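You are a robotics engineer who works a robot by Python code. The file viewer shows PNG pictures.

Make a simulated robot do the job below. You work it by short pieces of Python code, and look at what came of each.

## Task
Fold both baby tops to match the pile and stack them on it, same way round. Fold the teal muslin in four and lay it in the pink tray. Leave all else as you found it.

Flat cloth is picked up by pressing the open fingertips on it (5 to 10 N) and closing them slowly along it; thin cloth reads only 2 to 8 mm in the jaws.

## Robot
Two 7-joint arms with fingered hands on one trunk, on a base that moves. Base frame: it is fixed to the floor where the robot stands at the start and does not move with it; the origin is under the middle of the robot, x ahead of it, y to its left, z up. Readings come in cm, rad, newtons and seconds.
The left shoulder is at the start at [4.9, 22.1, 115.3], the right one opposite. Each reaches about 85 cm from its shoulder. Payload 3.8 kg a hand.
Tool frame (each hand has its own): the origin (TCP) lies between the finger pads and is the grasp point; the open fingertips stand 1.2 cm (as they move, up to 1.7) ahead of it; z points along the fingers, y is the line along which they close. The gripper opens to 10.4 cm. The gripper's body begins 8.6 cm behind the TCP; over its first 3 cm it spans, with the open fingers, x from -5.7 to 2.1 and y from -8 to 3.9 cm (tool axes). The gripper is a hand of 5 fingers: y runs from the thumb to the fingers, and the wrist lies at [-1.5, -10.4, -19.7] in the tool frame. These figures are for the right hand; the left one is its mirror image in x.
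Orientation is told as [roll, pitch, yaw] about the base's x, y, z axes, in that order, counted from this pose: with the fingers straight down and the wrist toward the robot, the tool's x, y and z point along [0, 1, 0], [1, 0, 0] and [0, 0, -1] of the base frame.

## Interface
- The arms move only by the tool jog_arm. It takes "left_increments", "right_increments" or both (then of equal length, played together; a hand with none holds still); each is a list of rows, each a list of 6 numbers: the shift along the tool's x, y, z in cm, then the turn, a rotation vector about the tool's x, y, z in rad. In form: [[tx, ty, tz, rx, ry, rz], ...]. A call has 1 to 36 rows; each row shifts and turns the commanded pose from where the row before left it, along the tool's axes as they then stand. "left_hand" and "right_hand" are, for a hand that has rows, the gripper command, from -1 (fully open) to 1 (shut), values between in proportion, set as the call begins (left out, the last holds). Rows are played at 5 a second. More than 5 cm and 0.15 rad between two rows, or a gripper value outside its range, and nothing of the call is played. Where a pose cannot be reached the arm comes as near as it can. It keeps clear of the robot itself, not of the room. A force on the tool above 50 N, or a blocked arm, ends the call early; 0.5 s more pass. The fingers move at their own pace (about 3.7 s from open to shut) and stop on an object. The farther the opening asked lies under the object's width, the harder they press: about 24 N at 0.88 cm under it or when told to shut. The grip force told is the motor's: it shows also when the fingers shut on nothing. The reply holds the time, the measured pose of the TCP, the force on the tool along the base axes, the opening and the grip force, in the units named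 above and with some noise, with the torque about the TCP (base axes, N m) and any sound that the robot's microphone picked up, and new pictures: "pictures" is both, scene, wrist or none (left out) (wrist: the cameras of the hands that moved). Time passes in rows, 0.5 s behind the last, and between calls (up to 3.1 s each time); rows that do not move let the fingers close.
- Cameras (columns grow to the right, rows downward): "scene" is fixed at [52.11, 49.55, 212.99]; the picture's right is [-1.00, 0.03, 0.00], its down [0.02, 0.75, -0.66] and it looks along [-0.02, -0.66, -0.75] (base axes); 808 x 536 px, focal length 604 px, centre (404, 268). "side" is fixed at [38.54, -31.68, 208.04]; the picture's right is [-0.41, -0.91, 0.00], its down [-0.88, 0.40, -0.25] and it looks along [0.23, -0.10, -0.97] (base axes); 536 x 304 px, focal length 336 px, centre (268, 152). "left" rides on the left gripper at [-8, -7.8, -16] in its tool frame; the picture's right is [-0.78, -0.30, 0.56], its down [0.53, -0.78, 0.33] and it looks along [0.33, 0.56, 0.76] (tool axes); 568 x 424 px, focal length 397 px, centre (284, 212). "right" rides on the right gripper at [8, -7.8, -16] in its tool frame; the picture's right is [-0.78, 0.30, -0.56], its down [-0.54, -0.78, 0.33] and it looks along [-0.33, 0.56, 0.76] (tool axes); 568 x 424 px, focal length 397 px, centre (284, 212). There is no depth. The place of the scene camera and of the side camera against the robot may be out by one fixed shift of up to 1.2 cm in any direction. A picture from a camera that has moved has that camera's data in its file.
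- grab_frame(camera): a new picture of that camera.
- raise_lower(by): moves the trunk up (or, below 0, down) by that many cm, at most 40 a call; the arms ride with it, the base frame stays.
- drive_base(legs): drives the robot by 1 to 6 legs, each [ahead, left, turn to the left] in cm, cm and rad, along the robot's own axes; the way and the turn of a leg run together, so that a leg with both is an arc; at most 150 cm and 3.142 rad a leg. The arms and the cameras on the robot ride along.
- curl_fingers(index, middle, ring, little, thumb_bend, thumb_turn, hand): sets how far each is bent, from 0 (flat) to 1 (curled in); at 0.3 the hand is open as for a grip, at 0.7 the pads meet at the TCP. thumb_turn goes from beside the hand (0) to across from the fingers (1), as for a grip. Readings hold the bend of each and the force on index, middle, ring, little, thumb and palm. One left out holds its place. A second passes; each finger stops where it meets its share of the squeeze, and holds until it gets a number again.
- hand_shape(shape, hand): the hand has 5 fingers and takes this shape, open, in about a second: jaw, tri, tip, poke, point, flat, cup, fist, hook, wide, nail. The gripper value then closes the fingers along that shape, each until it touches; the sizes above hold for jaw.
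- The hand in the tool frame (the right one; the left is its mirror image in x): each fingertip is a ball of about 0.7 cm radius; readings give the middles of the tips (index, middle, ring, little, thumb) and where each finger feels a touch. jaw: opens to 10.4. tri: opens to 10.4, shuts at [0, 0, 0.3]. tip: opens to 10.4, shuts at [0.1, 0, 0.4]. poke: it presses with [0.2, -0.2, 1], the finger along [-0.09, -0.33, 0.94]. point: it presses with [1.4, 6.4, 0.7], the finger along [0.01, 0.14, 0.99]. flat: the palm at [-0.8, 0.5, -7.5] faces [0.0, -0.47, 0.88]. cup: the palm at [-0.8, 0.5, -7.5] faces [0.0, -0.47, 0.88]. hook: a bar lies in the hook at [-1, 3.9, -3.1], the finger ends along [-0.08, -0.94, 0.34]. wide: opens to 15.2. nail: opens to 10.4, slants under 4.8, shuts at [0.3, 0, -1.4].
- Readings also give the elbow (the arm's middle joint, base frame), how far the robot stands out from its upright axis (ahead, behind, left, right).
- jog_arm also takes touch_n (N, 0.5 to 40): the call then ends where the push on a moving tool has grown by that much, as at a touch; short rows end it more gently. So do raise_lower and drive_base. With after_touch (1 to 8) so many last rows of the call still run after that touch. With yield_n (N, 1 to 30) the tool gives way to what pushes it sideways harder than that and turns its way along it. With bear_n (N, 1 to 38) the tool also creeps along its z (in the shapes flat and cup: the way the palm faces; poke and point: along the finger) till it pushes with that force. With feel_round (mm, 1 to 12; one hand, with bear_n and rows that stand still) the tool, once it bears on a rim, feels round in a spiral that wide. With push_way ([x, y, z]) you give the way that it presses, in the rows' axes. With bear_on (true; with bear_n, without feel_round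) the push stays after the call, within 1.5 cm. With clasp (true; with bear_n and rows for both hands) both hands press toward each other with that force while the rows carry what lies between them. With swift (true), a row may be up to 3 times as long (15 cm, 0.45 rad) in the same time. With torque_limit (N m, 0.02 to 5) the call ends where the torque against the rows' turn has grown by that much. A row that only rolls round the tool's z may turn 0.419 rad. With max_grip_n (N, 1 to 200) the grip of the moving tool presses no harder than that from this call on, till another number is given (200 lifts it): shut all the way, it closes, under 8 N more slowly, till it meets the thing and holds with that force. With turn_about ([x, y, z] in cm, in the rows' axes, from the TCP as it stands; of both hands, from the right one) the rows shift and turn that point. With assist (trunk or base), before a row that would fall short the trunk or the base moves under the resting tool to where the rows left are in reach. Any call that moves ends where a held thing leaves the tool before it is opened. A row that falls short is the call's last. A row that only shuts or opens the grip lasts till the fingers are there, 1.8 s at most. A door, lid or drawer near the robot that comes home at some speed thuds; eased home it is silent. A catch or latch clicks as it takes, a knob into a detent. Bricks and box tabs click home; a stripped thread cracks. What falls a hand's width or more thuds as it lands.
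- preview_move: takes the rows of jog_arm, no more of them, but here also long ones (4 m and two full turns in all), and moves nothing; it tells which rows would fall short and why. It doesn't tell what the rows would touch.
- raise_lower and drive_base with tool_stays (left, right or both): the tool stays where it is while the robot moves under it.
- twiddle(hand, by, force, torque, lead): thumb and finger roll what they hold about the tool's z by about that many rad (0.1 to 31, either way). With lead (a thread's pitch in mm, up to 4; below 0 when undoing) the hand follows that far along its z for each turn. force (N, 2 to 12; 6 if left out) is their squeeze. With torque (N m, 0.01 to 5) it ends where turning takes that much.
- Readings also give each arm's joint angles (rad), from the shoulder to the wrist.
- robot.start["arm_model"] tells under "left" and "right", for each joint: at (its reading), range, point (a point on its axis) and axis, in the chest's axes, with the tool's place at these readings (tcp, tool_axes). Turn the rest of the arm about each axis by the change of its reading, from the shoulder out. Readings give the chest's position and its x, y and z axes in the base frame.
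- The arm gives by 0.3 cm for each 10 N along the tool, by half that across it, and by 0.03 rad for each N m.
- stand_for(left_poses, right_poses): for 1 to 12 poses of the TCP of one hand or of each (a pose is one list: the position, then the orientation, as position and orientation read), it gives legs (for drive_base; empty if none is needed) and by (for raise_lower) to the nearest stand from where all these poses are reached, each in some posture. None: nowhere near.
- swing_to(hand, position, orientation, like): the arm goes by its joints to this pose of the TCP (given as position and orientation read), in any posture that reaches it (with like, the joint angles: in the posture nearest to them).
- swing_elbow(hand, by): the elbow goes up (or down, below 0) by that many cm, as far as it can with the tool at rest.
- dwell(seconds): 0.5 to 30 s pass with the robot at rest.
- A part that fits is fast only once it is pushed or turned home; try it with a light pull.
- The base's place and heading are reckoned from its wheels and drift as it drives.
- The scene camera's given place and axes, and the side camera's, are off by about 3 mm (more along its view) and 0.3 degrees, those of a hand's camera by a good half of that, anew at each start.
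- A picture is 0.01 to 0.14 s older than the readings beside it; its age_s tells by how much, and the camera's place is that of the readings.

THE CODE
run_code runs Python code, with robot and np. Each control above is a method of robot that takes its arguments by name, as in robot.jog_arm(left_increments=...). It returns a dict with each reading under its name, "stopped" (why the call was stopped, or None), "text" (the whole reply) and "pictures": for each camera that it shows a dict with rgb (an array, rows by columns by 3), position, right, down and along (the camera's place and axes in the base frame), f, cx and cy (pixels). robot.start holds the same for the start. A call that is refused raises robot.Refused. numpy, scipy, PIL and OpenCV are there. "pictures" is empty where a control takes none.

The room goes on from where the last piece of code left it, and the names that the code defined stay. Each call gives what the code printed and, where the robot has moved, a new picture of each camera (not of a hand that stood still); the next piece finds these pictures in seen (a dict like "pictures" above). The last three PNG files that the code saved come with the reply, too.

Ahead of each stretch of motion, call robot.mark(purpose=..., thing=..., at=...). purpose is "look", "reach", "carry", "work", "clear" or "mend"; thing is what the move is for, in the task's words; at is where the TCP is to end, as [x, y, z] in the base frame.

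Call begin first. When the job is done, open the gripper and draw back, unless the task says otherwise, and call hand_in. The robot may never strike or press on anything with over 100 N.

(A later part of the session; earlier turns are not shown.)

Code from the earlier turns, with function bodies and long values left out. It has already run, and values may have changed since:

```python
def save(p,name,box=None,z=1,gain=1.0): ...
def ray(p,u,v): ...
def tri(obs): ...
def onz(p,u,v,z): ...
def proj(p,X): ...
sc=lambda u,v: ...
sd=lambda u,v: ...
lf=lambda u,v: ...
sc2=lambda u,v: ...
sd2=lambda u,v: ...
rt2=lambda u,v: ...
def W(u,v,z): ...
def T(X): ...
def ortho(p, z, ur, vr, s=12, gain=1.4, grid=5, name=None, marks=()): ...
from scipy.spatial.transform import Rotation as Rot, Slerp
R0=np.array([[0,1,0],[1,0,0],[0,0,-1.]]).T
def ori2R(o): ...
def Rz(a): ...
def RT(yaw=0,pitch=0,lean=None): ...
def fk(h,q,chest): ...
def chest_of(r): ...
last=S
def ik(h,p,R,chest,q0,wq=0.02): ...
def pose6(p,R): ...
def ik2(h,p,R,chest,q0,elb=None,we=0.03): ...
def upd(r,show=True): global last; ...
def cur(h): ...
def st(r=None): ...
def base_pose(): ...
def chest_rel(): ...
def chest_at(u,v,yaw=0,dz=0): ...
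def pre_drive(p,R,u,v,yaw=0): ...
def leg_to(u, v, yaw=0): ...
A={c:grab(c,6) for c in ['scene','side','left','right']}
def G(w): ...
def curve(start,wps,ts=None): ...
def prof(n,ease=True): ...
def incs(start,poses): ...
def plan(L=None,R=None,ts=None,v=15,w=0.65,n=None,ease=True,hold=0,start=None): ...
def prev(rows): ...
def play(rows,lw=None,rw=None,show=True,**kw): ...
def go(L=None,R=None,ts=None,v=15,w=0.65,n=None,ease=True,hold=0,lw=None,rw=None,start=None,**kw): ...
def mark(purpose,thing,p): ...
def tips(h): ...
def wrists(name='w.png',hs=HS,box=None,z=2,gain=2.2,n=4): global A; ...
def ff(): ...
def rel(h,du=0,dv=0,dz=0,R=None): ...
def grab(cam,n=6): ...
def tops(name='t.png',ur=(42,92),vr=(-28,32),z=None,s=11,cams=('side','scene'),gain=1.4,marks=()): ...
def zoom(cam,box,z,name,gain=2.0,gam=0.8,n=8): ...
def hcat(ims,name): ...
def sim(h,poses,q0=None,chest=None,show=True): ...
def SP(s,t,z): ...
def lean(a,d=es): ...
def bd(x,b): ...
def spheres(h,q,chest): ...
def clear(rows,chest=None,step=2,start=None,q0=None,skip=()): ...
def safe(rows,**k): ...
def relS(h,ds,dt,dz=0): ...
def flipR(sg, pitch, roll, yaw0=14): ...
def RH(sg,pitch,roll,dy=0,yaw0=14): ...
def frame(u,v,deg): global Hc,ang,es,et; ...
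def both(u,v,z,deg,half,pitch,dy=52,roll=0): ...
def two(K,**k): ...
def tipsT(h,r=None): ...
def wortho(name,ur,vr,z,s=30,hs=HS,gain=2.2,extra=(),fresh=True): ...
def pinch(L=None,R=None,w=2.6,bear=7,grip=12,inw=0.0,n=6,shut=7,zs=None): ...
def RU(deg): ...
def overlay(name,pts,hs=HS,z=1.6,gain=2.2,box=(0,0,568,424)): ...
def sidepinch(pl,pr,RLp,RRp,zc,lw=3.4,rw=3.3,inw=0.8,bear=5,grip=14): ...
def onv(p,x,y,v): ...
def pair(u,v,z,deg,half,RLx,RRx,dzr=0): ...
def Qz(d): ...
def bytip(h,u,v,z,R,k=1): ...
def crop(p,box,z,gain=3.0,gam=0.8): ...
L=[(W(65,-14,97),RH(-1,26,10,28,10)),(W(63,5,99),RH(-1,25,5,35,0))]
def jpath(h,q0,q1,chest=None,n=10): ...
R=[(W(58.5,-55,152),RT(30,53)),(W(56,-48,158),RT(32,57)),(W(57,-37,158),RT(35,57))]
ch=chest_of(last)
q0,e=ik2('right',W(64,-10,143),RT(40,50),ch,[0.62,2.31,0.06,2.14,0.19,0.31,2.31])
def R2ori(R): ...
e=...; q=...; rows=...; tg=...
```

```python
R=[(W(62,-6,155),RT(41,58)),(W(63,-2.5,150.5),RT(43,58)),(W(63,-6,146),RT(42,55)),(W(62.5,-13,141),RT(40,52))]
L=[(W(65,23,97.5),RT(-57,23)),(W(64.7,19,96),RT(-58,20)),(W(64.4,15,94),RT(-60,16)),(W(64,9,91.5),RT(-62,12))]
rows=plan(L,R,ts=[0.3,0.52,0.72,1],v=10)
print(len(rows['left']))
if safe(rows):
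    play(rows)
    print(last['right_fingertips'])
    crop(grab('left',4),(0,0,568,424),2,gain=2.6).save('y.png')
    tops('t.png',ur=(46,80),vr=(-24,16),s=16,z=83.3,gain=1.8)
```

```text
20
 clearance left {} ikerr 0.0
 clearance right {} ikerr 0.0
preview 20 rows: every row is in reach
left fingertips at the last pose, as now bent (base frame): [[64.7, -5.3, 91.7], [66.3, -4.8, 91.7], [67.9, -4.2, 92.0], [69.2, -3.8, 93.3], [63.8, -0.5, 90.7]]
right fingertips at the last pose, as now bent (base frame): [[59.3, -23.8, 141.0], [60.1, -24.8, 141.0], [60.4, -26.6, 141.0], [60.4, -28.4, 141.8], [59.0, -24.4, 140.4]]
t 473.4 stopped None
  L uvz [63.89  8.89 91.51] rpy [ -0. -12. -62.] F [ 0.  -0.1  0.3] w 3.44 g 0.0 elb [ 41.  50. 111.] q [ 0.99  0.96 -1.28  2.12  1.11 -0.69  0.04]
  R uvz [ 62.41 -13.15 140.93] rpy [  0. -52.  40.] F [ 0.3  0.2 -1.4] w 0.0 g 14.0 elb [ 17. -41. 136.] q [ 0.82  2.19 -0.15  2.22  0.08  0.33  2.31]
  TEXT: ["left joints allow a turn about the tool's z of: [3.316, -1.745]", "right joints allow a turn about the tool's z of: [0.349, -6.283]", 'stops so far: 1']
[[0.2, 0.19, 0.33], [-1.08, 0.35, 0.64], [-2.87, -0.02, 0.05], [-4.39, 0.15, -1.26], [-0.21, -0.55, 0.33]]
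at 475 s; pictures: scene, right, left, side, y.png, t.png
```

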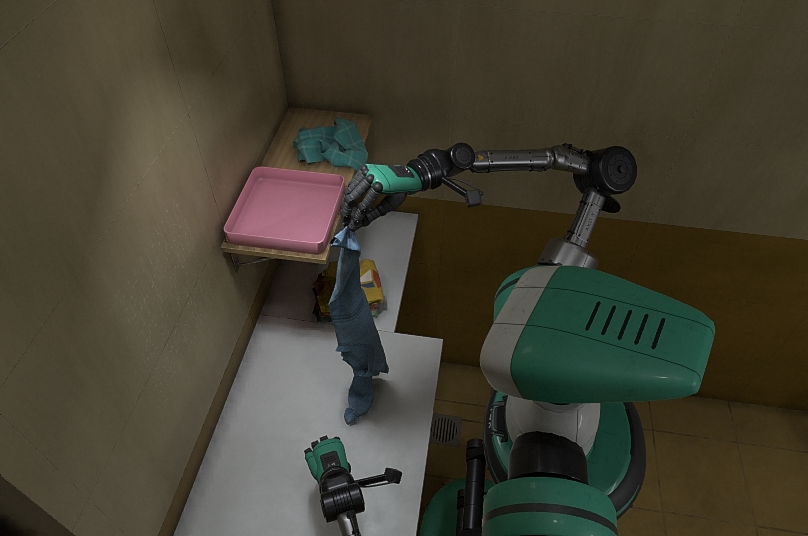

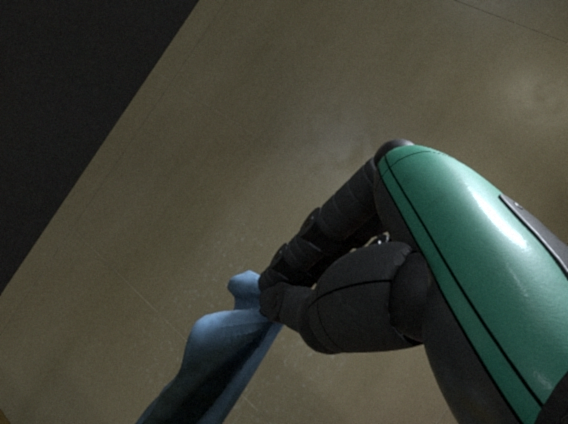

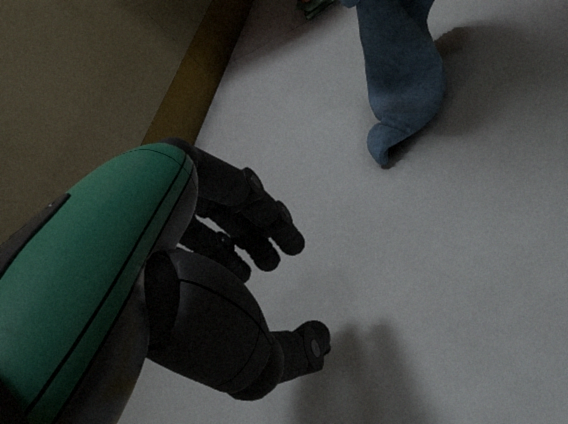

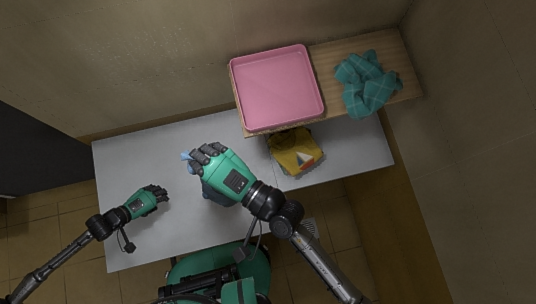

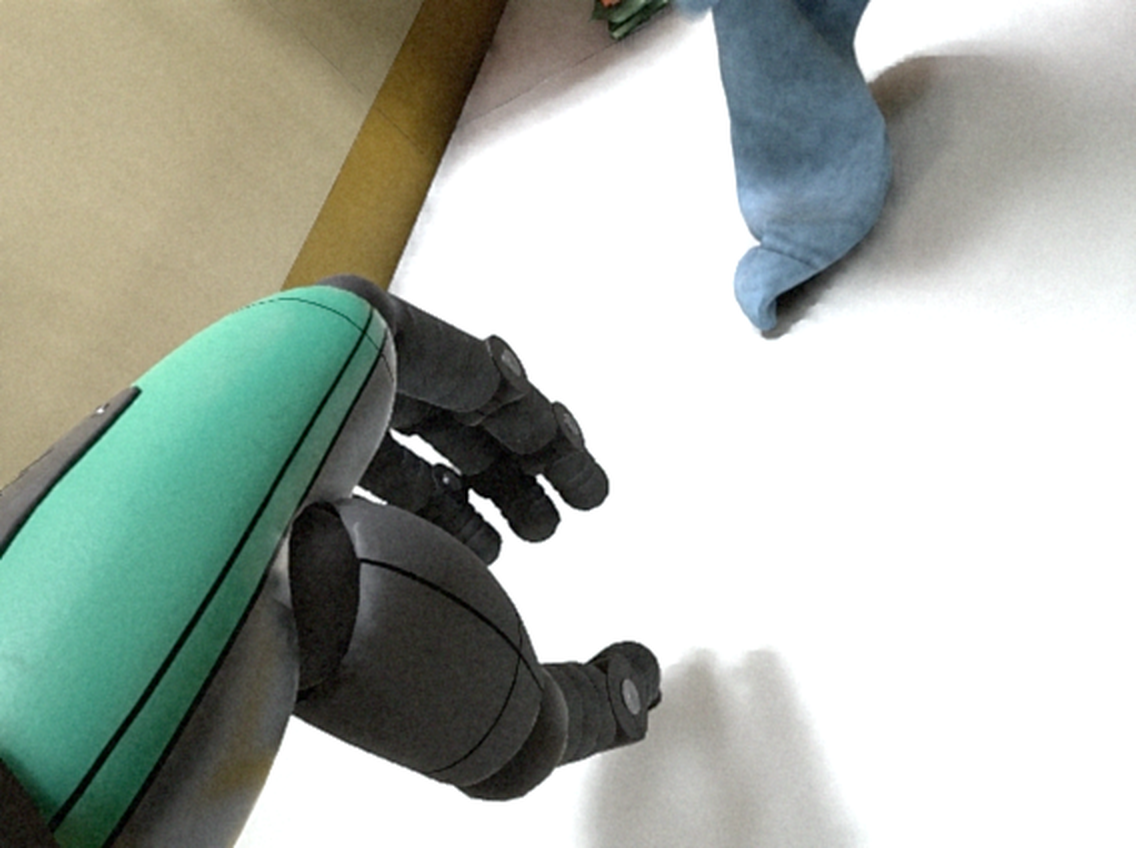

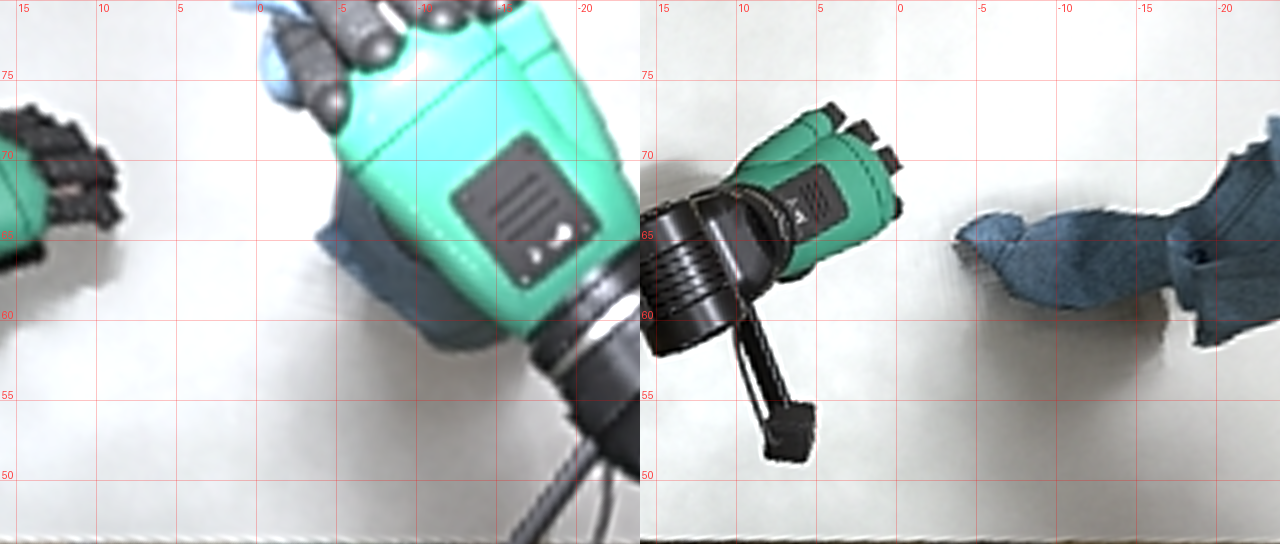

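```python
A['left']=grab('left',8);A['scene']=grab('scene',8)
hcat([ortho(A['left'],83.6,(56,74),(-16,2),36,2.8,grid=2),ortho(A['scene'],83.6,(56,74),(-16,2),36,2.8,grid=2)],'o.png')
crop(A['left'],(320,0,500,200),5,gain=3.5).save('y.png')
crop(A['scene'],(310,210,410,440),5,gain=3).save('z.png')
```

```text
at 475 s; pictures: o.png, y.png, z.png
```

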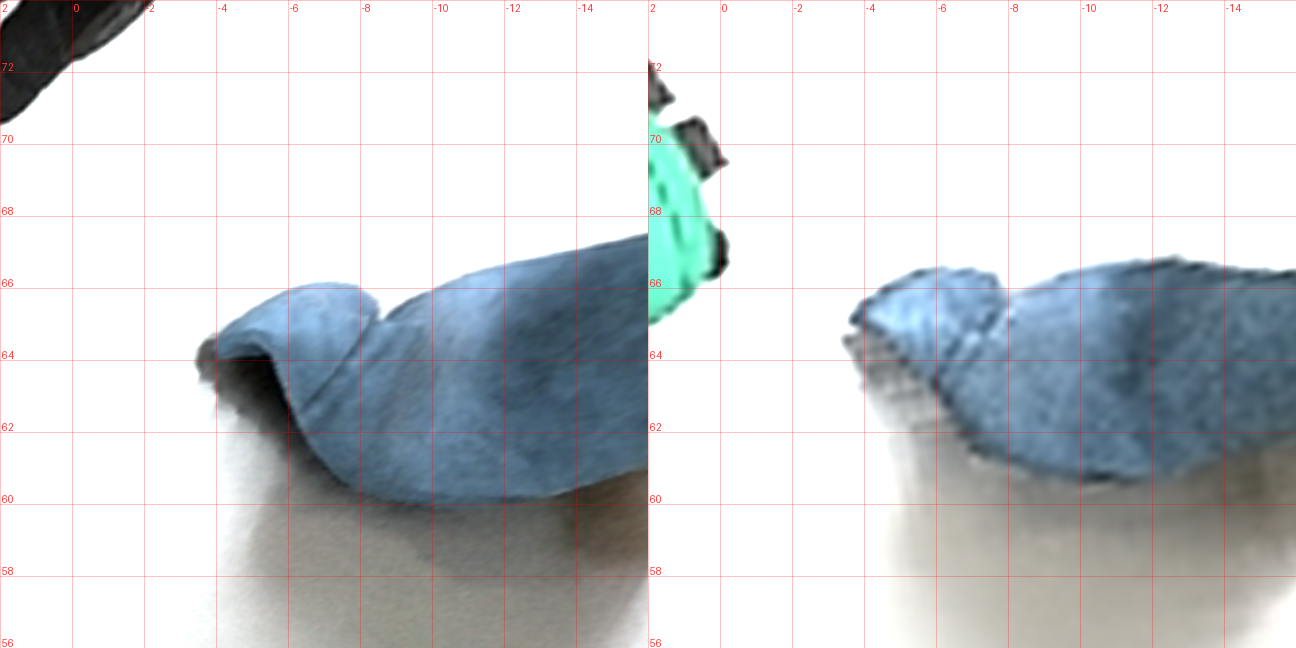

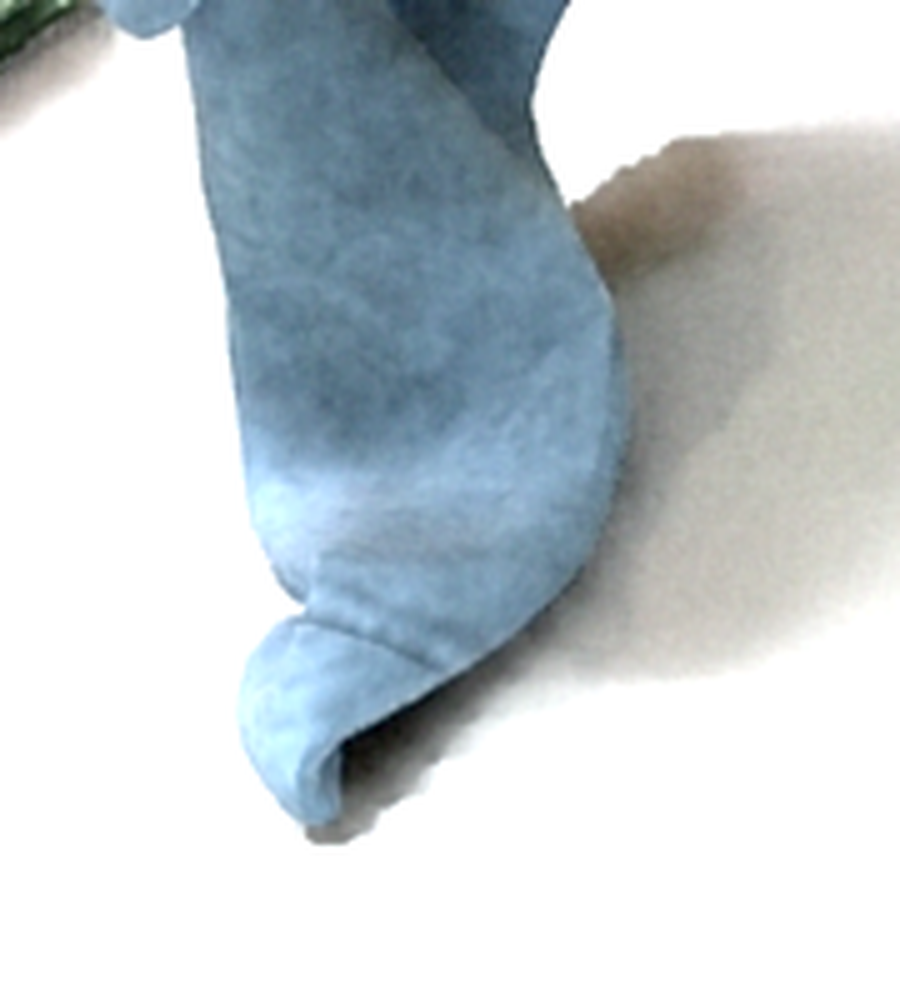

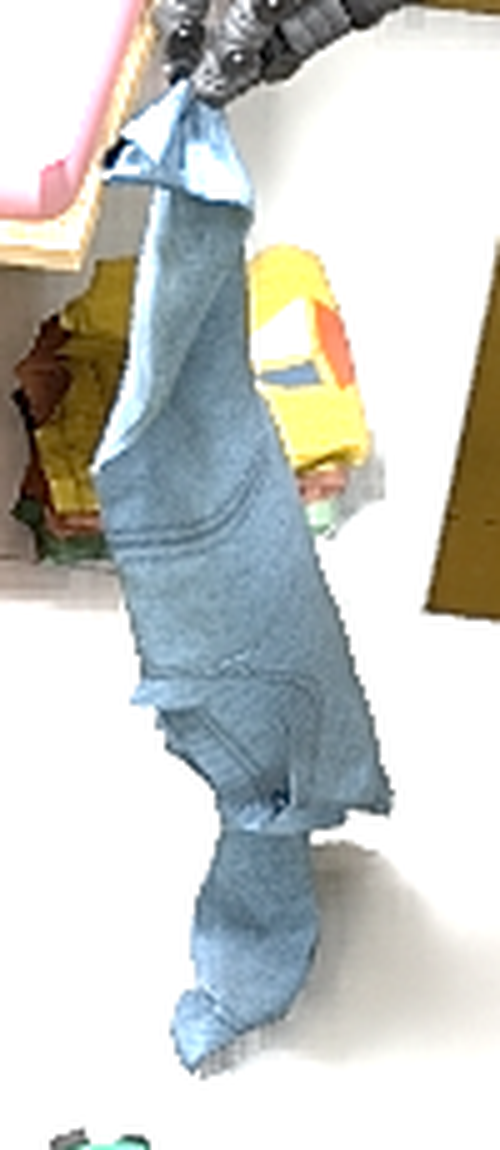

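```python
Rl=RT(-45,7)
mark('reach','blue baby top',W(63.9,-6,84.2))
rows=plan([(W(63.9,-2.5,89),RT(-50,9)),(W(63.9,-5.9,86),Rl)],None,ts=[0.6,1],v=12)
if safe(rows,skip=('table',)):
    play(rows,show=False,lw=4.5)
    pinch(L=[(W(63.9,-6,84.4),Rl)],w=4.5,bear=5,grip=14,n=4,shut=10)
    print(last['left_fingertips'])
    mark('work','blue baby top',W(63,44,127))
    rows=plan([rel('left',0,0.7,3),rel('left',0,5,11)],None,n=7)
    if safe(rows,skip=('table',)):
        play(rows)
        print(last['left_fingertips'])
        crop(grab('left',3),(100,0,568,424),2.4,gain=3).save('y.png')
```

```text
clearance left {} ikerr 0.0
preview 12 rows: every row is in reach
left fingertips at the last pose, as now bent (base frame): [[62.6, -19.7, 85.9], [64.0, -18.7, 85.9], [65.4, -17.7, 86.2], [66.7, -17.0, 87.6], [60.4, -15.3, 85.4]]
contact {'left': (array([63.89, -6.02, 84.24]), 4.4)}
t 484.1 stopped None
  L uvz [63.89 -6.08 84.03] rpy [ -0.  -7. -45.] F [0.1 1.1 5.2] w 0.0 g 14.7 elb [ 46.  36. 102.] q [ 0.85  0.36 -1.35  1.82  0.4  -1.    0.67]
  R uvz [ 62.41 -13.15 140.99] rpy [  0. -52.  40.] F [ 0.1  0.1 -1.4] w 0.0 g 14.1 elb [ 17. -41. 136.] q [ 0.82  2.2  -0.15  2.22  0.08  0.33  2.31]
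  TEXT: ["left joints allow a turn about the tool's z of: [2.967, -1.571]", 'stops so far: 1']
[[-0.67, 0.48, 0.48], [1.22, 0.13, 0.43], [2.66, 0.05, 0.0], [4.31, 0.15, -1.2], [0.06, -0.84, 0.43]]
 clearance left {} ikerr 0.0
preview 7 rows: every row is in reach
left fingertips at the last pose, as now bent (base frame): [[62.5, -13.4, 94.5], [63.7, -12.0, 94.5], [64.9, -11.1, 94.9], [66.2, -10.1, 96.1], [62.2, -12.0, 94.4]]
t 486.5 stopped None
  L uvz [63.92 -1.12 94.92] rpy [ -0.  -7. -45.] F [ 0.1 -0.2  0. ] w 0.0 g 13.8 elb [ 48.  40. 106.] q [ 0.99  0.52 -1.21  2.09  0.64 -1.19  0.63]
  R uvz [ 62.48 -13.21 140.96] rpy [  0. -52.  40.] F [ 0.3  0.  -1.2] w 0.0 g 13.8 elb [ 17. -40. 136.] q [ 0.82  2.2  -0.15  2.22  0.08  0.33  2.31]
  TEXT: ["left joints allow a turn about the tool's z of: [3.491, -2.269]", 'stops so far: 1']
[[-0.67, 0.48, 0.48], [1.22, 0.13, 0.43], [2.66, 0.05, 0.0], [4.31, 0.15, -1.2], [0.06, -0.84, 0.43]]
at 487 s; pictures: scene, left, side, y.png
```

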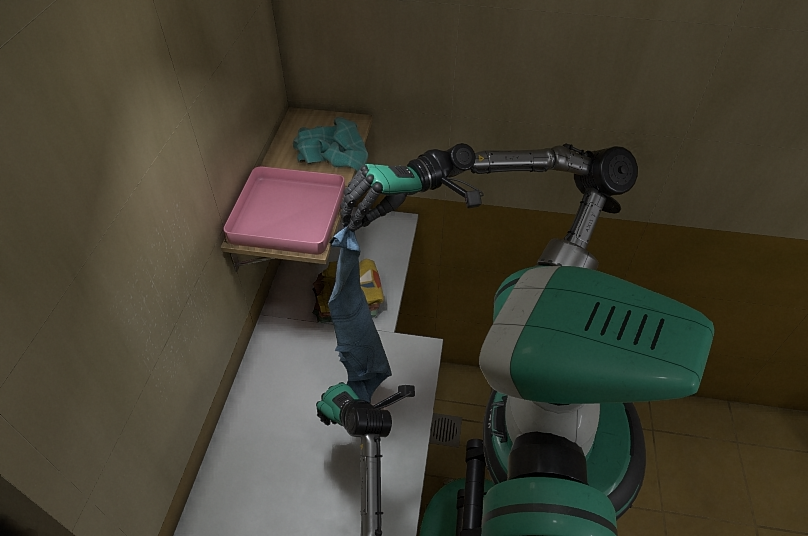

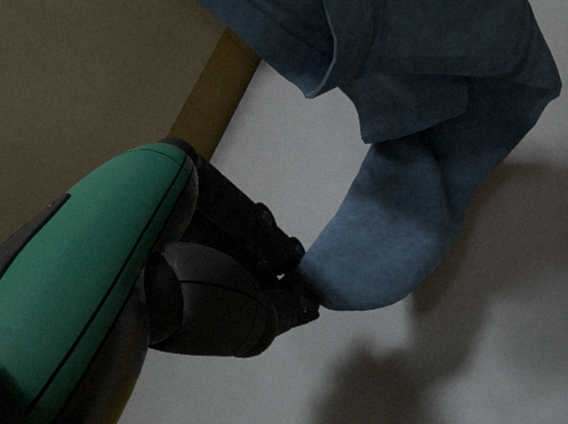

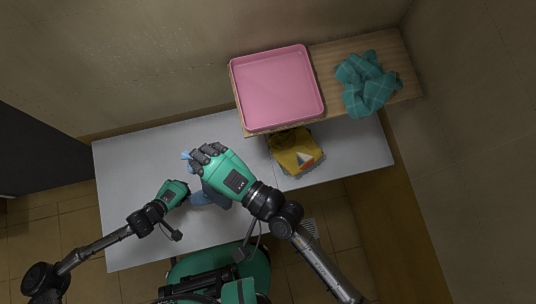

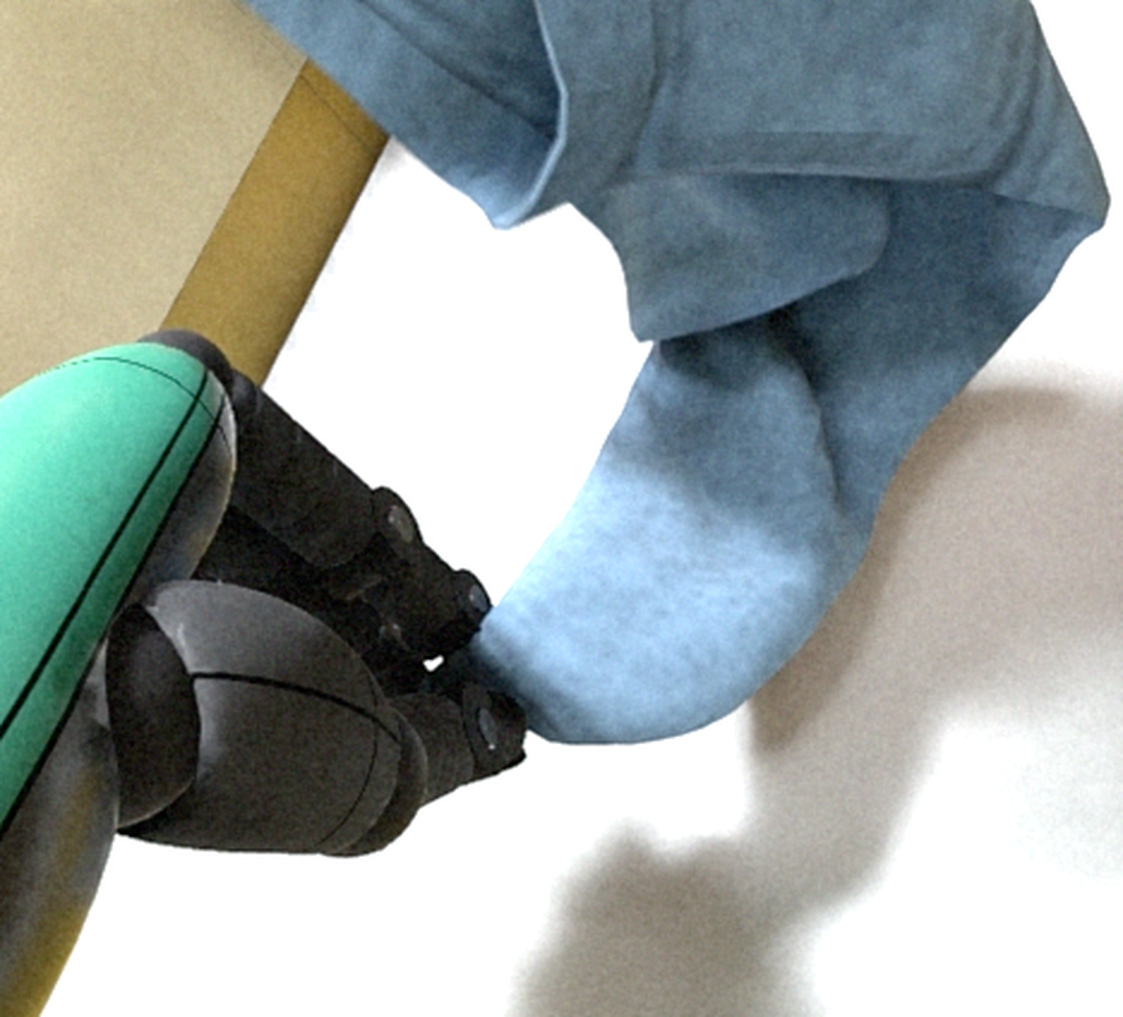

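```python
L=[(W(64,9,106),RT(-44,12)),(W(64,27,121),RT(-40,20)),(W(64,43,127),RT(-32,25))]
R=[(W(62.8,-14,138),RT(39,48)),(W(63.5,-15,131),RT(35,40)),(W(64,-15,127),RT(30,33))]
rows=plan(L,R,ts=[0.3,0.68,1],v=22)
print(len(rows['left']))
if safe(rows):
    play(rows)
    print(last['left_fingertips'],last['right_fingertips'])
    wrists('w.png',box=(0,0,568,424),z=1.4,gain=2.6,n=2)
    crop(grab('scene',2),(250,200,480,536),3.4,gain=2.6).save('z.png')
    crop(grab('side',2),(40,100,290,280),5,gain=2.2).save('y.png')
```

```text
18
 clearance left {} ikerr 0.0
 clearance right {} ikerr 0.0
preview 18 rows: every row is in reach
left fingertips at the last pose, as now bent (base frame): [[70.7, 29.8, 126.8], [71.6, 31.4, 126.8], [72.4, 32.7, 127.1], [73.2, 34.2, 128.2], [70.2, 31.1, 126.4]]
right fingertips at the last pose, as now bent (base frame): [[60.4, -26.0, 126.9], [61.2, -27.1, 126.8], [61.1, -28.9, 127.1], [61.1, -30.5, 128.1], [59.9, -26.6, 126.5]]
t 491.1 stopped None
  L uvz [ 63.89  42.98 127.03] rpy [  0. -25. -32.] F [ 0.1 -0.7  0. ] w 0.0 g 13.7 elb [ 20.  56. 127.] q [ 1.22  1.89 -0.68  1.95  2.31 -0.97 -0.44]
  R uvz [ 63.95 -14.99 127.05] rpy [ -0. -33.  30.] F [ 0.4  0.4 -0.8] w 0.0 g 14.0 elb [ 17. -36. 142.] q [ 0.66  2.46 -0.24  2.38  0.05  0.24  2.33]
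  TEXT: ["left joints allow a turn about the tool's z of: [1.396, -3.491]", "right joints allow a turn about the tool's z of: [0.175, -6.283]", 'stops so far: 1']
[[-0.5, 0.54, 0.51], [1.22, 0.13, 0.43], [2.66, 0.05, 0.0], [4.31, 0.15, -1.2], [0.06, -0.84, 0.43]] [[0.2, 0.19, 0.33], [-1.1, 0.45, 0.66], [-2.87, -0.02, 0.05], [-4.39, 0.15, -1.26], [-0.21, -0.55, 0.33]]
at 493 s; pictures: scene, right, left, side, w.png, z.png, y.png
```

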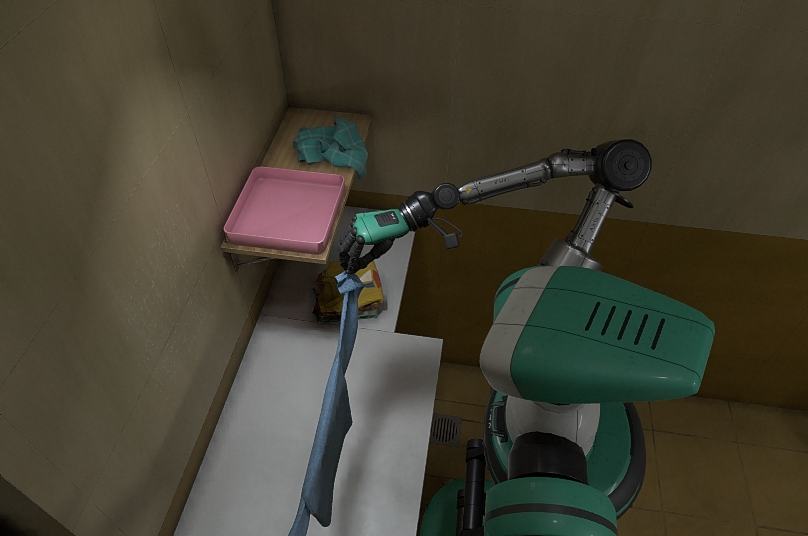

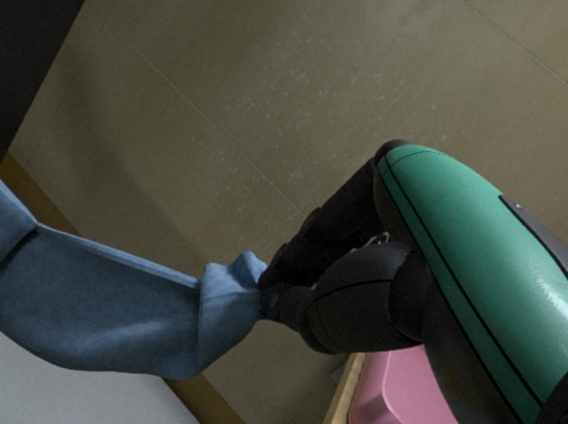

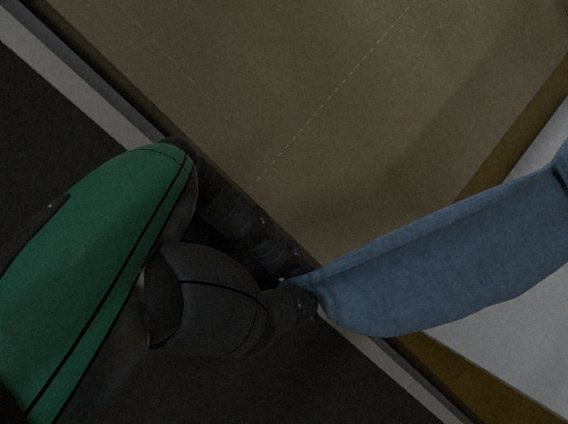

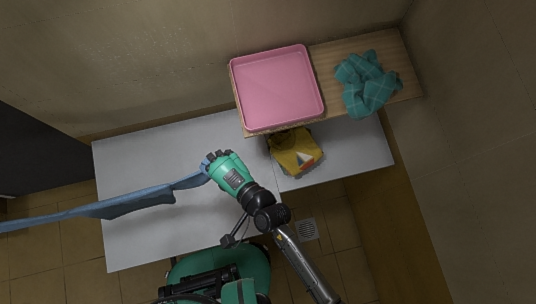

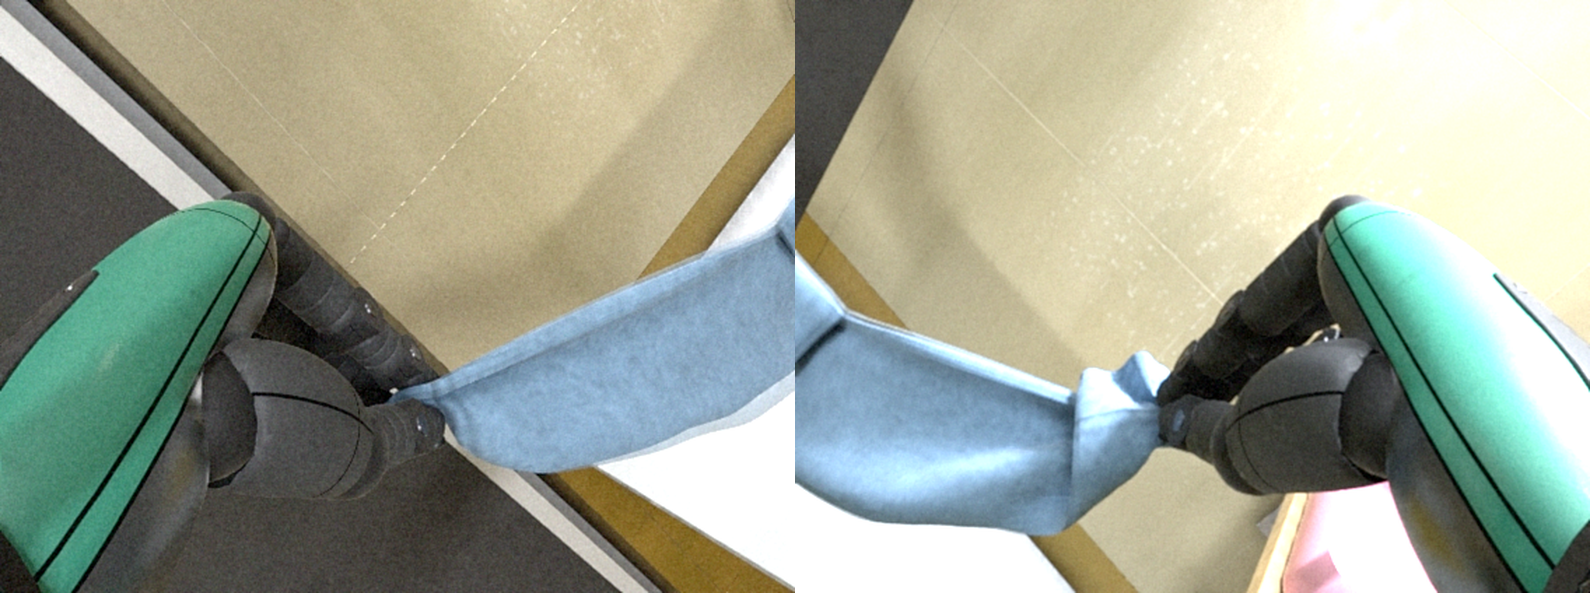

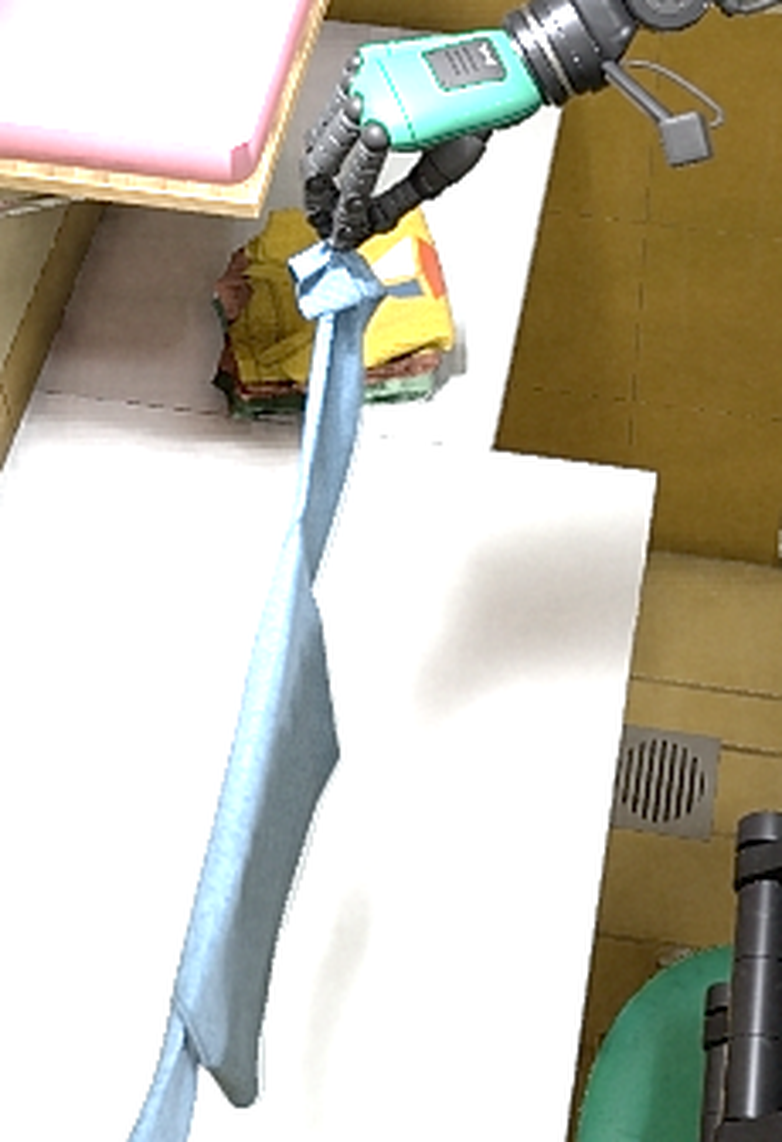

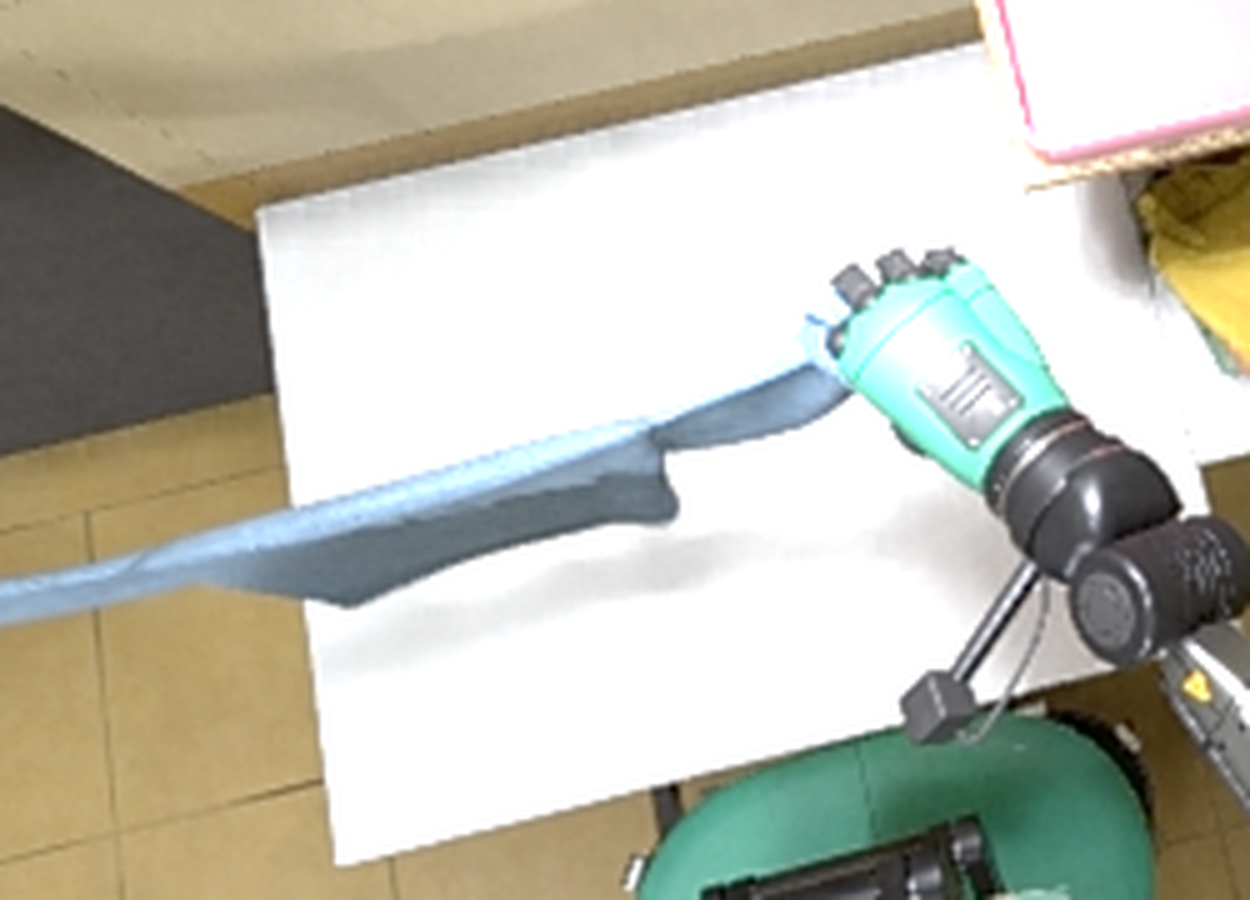

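```python
for c in('scene','side','left','right'): A[c]=grab(c,3)
crop(A['scene'],(270,260,390,536),4,gain=2.6).save('z.png')
crop(A['side'],(0,150,240,250),6,gain=2.2).save('y.png')
hcat([crop(A['left'],(260,100,568,424),2.4,gain=3),crop(A['right'],(0,100,308,424),2.4,gain=2.2)],'w.png')
```

```text
at 497 s; pictures: z.png, y.png, w.png
```

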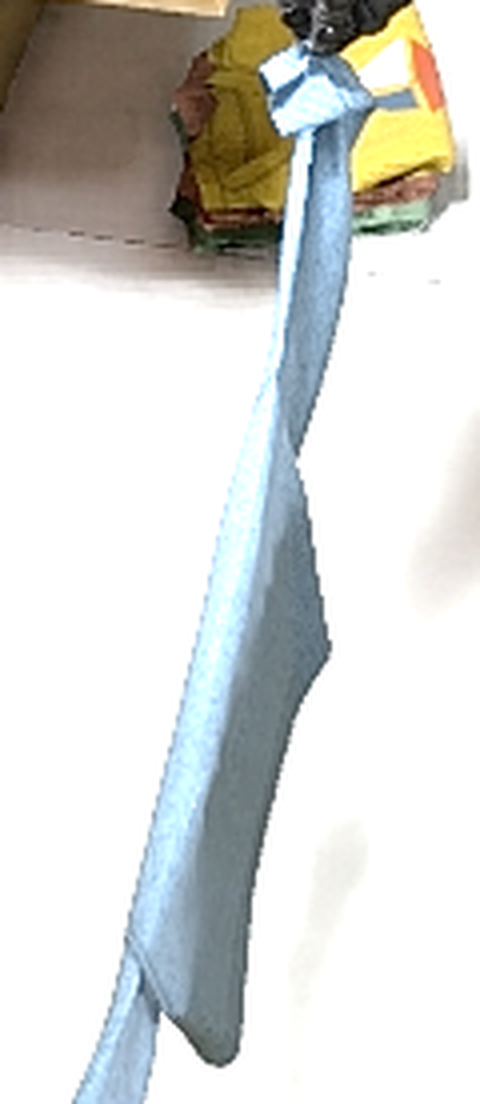

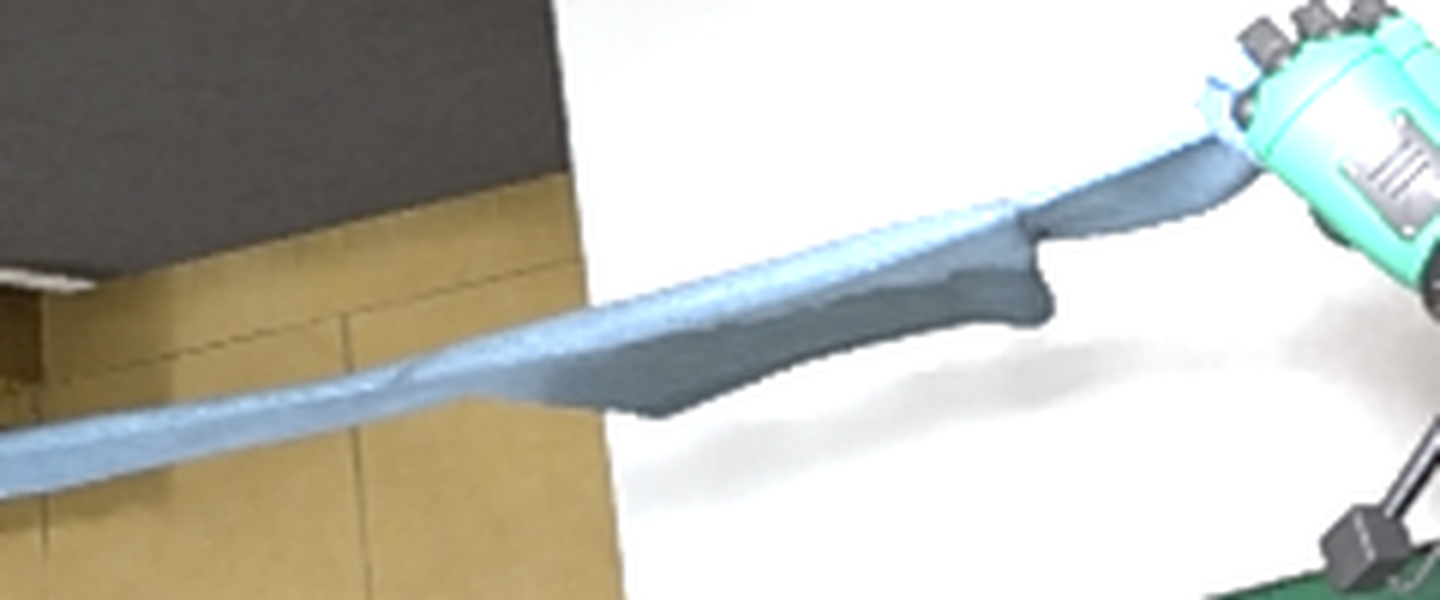

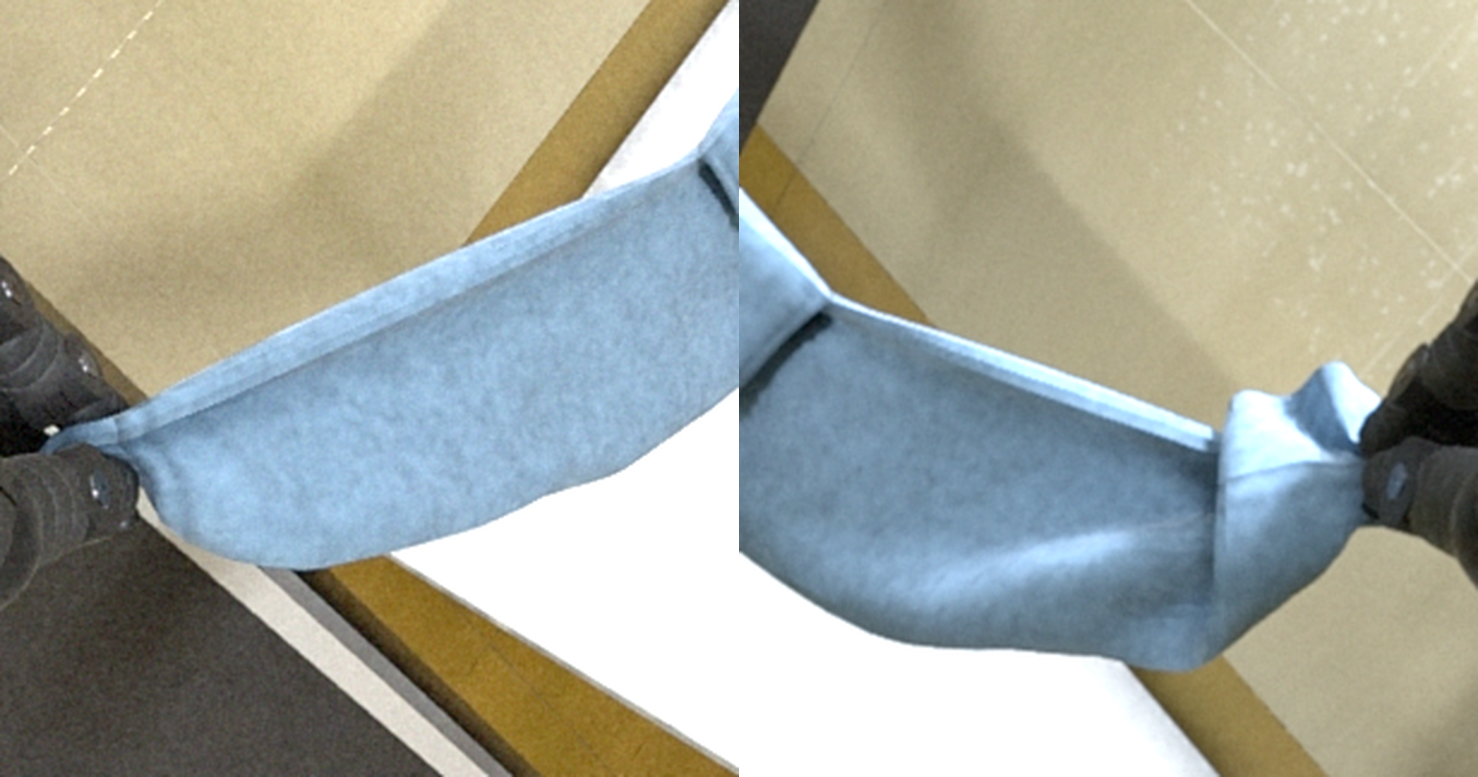

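```python
def TT(obs):
    x,e=tri(obs);return T(x).round(1),e
print('armpit R',TT([(A['scene'],270+277/4,260+372/4),(A['side'],1020/6,150+212/6),(A['right'],(830-739)/2.4,100+297/2.4)]))
print('armpit L',TT([(A['scene'],270+128/4,260+938/4),(A['side'],412/6,150+366/6),(A['left'],260+702/2.4,100+153/2.4)]))
print('hem R',TT([(A['scene'],270+331/4,260+650/4),(A['side'],1045/6,150+320/6)]))
print('hem L',TT([(A['scene'],270+228/4,260+1065/4),(A['side'],660/6,150+418/6)]))
print('hem L2',TT([(A['scene'],270+228/4,260+1065/4),(A['side'],490/6,150+400/6)]))
```

```text
armpit R (array([ 64. ,  -1.4, 117.4]), [0.19, 0.32, 0.49])
armpit L (array([ 63.7,  25.8, 117.5]), [0.29, 0.16, 0.18])
hem R (array([61.8,  3.1, 98.8]), [0.08, 0.08])
hem L (array([61.9, 23.9, 98.5]), [0.18, 0.18])
hem L2 (array([ 61.6,  27.1, 109. ]), [1.25, 1.25])
at 497 s; pictures: none, as the robot has not moved
```

```python
KK=[(78,46,-12,121,30,28),(88.5,46,-12,114.5,26,22),(85,46,-12,110.5,26,21),(75.5,44.5,-13.8,102.5,28,19),(65,41,-18.2,93,30,16),(58,37,-23.3,85.6,32,12)]
L=[(W(u,vl,z),RT(-y,p)) for u,vl,vr,z,y,p in KK]
R=[(W(u,vr,z),RT(y,p)) for u,vl,vr,z,y,p in KK]
rows=plan(L,R,ts=[0.22,0.40,0.48,0.65,0.84,1],v=24.5)
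print(len(rows['left']))
mark('work','blue baby top',R[-1][0])
ok=safe(rows,step=1)
print(clear.q)
```

```text
20
 clearance left {} ikerr 0.0
 clearance right {'shelf': (np.float64(0.1), 'flange', 10), 'tray': (np.float64(-0.6), 'wrist', 9), 'wall': (np.float64(3.4), 'knuck', 7)} ikerr 0.0
preview 20 rows: every row is in reach
left fingertips at the last pose, as now bent (base frame): [[63.9, 25.0, 85.3], [64.7, 26.5, 85.3], [65.6, 27.8, 85.6], [66.6, 29.1, 86.8], [63.3, 26.2, 85.1]]
right fingertips at the last pose, as now bent (base frame): [[52.9, -33.0, 85.4], [53.7, -34.1, 85.1], [53.8, -35.9, 85.6], [54.2, -37.4, 86.8], [52.3, -33.7, 85.2]]
{'left': array([ 0.42,  1.79, -1.13,  2.2 ,  2.13,  0.04, -0.87]), 'right': array([-0.51,  2.15, -0.43,  2.26, -1.2 , -0.47,  2.75])}
at 498 s; pictures: scene, side
```

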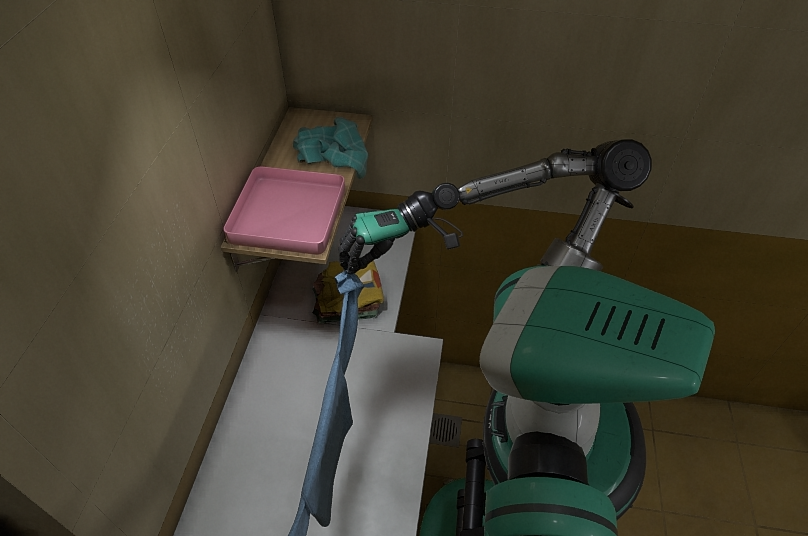

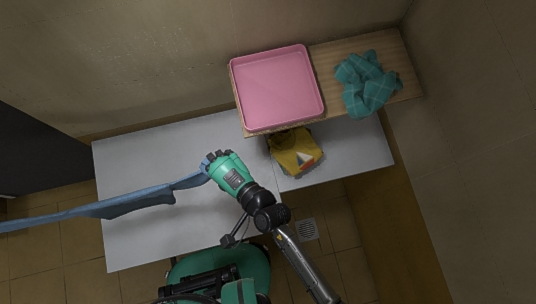

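```python
KK=[(78,47.5,-9,122,26,26),(88.5,48,-8.2,116,21,20),(85,48,-8.2,112,21,19),(75.5,46,-11,103.5,23,17),(65,41.5,-17.2,93.3,29,15),(58,37,-23.3,85.6,32,12)]
L=[(W(u,vl,z),RT(-y-4,p)) for u,vl,vr,z,y,p in KK]
R=[(W(u,vr,z),RT(y,p)) for u,vl,vr,z,y,p in KK]
rows=plan(L,R,ts=[0.22,0.40,0.48,0.65,0.84,1],v=24.5)
print(len(rows['left']))
ok=safe(rows,step=1)
print(clear.q)
```

```text
21
 clearance left {} ikerr 0.0
 clearance right {'shelf': (np.float64(2.7), 'wrist', 10), 'tray': (np.float64(0.9), 'wrist', 10), 'wall': (np.float64(3.2), 'knuck', 8)} ikerr 2.8
preview 21 rows: right hand would fall short: row 5, 6, 7, 8, 9 (row 5: joint 2, 7 at its end (1 is at the shoulder); short by 1.0 cm and 0.017 rad; another posture of the arm reaches the last pose; with assist the robot looks for a place from which the rows are in reach)
left fingertips at the last pose, as now bent (base frame): [[63.8, 25.0, 85.3], [64.8, 26.5, 85.3], [65.7, 27.6, 85.6], [66.8, 28.9, 86.8], [63.3, 26.3, 85.1]]
right fingertips at the last pose, as now bent (base frame): [[53.0, -33.0, 85.3], [53.8, -34.1, 85.1], [53.8, -35.9, 85.6], [54.2, -37.4, 86.8], [52.4, -33.7, 85.2]]
{'left': array([ 0.78,  1.76, -1.45,  2.17,  2.24, -0.08, -1.07]), 'right': array([ 0.26,  1.79, -1.  ,  2.26, -0.6 , -0.13,  1.88])}
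at 501 s; pictures: scene, side
```

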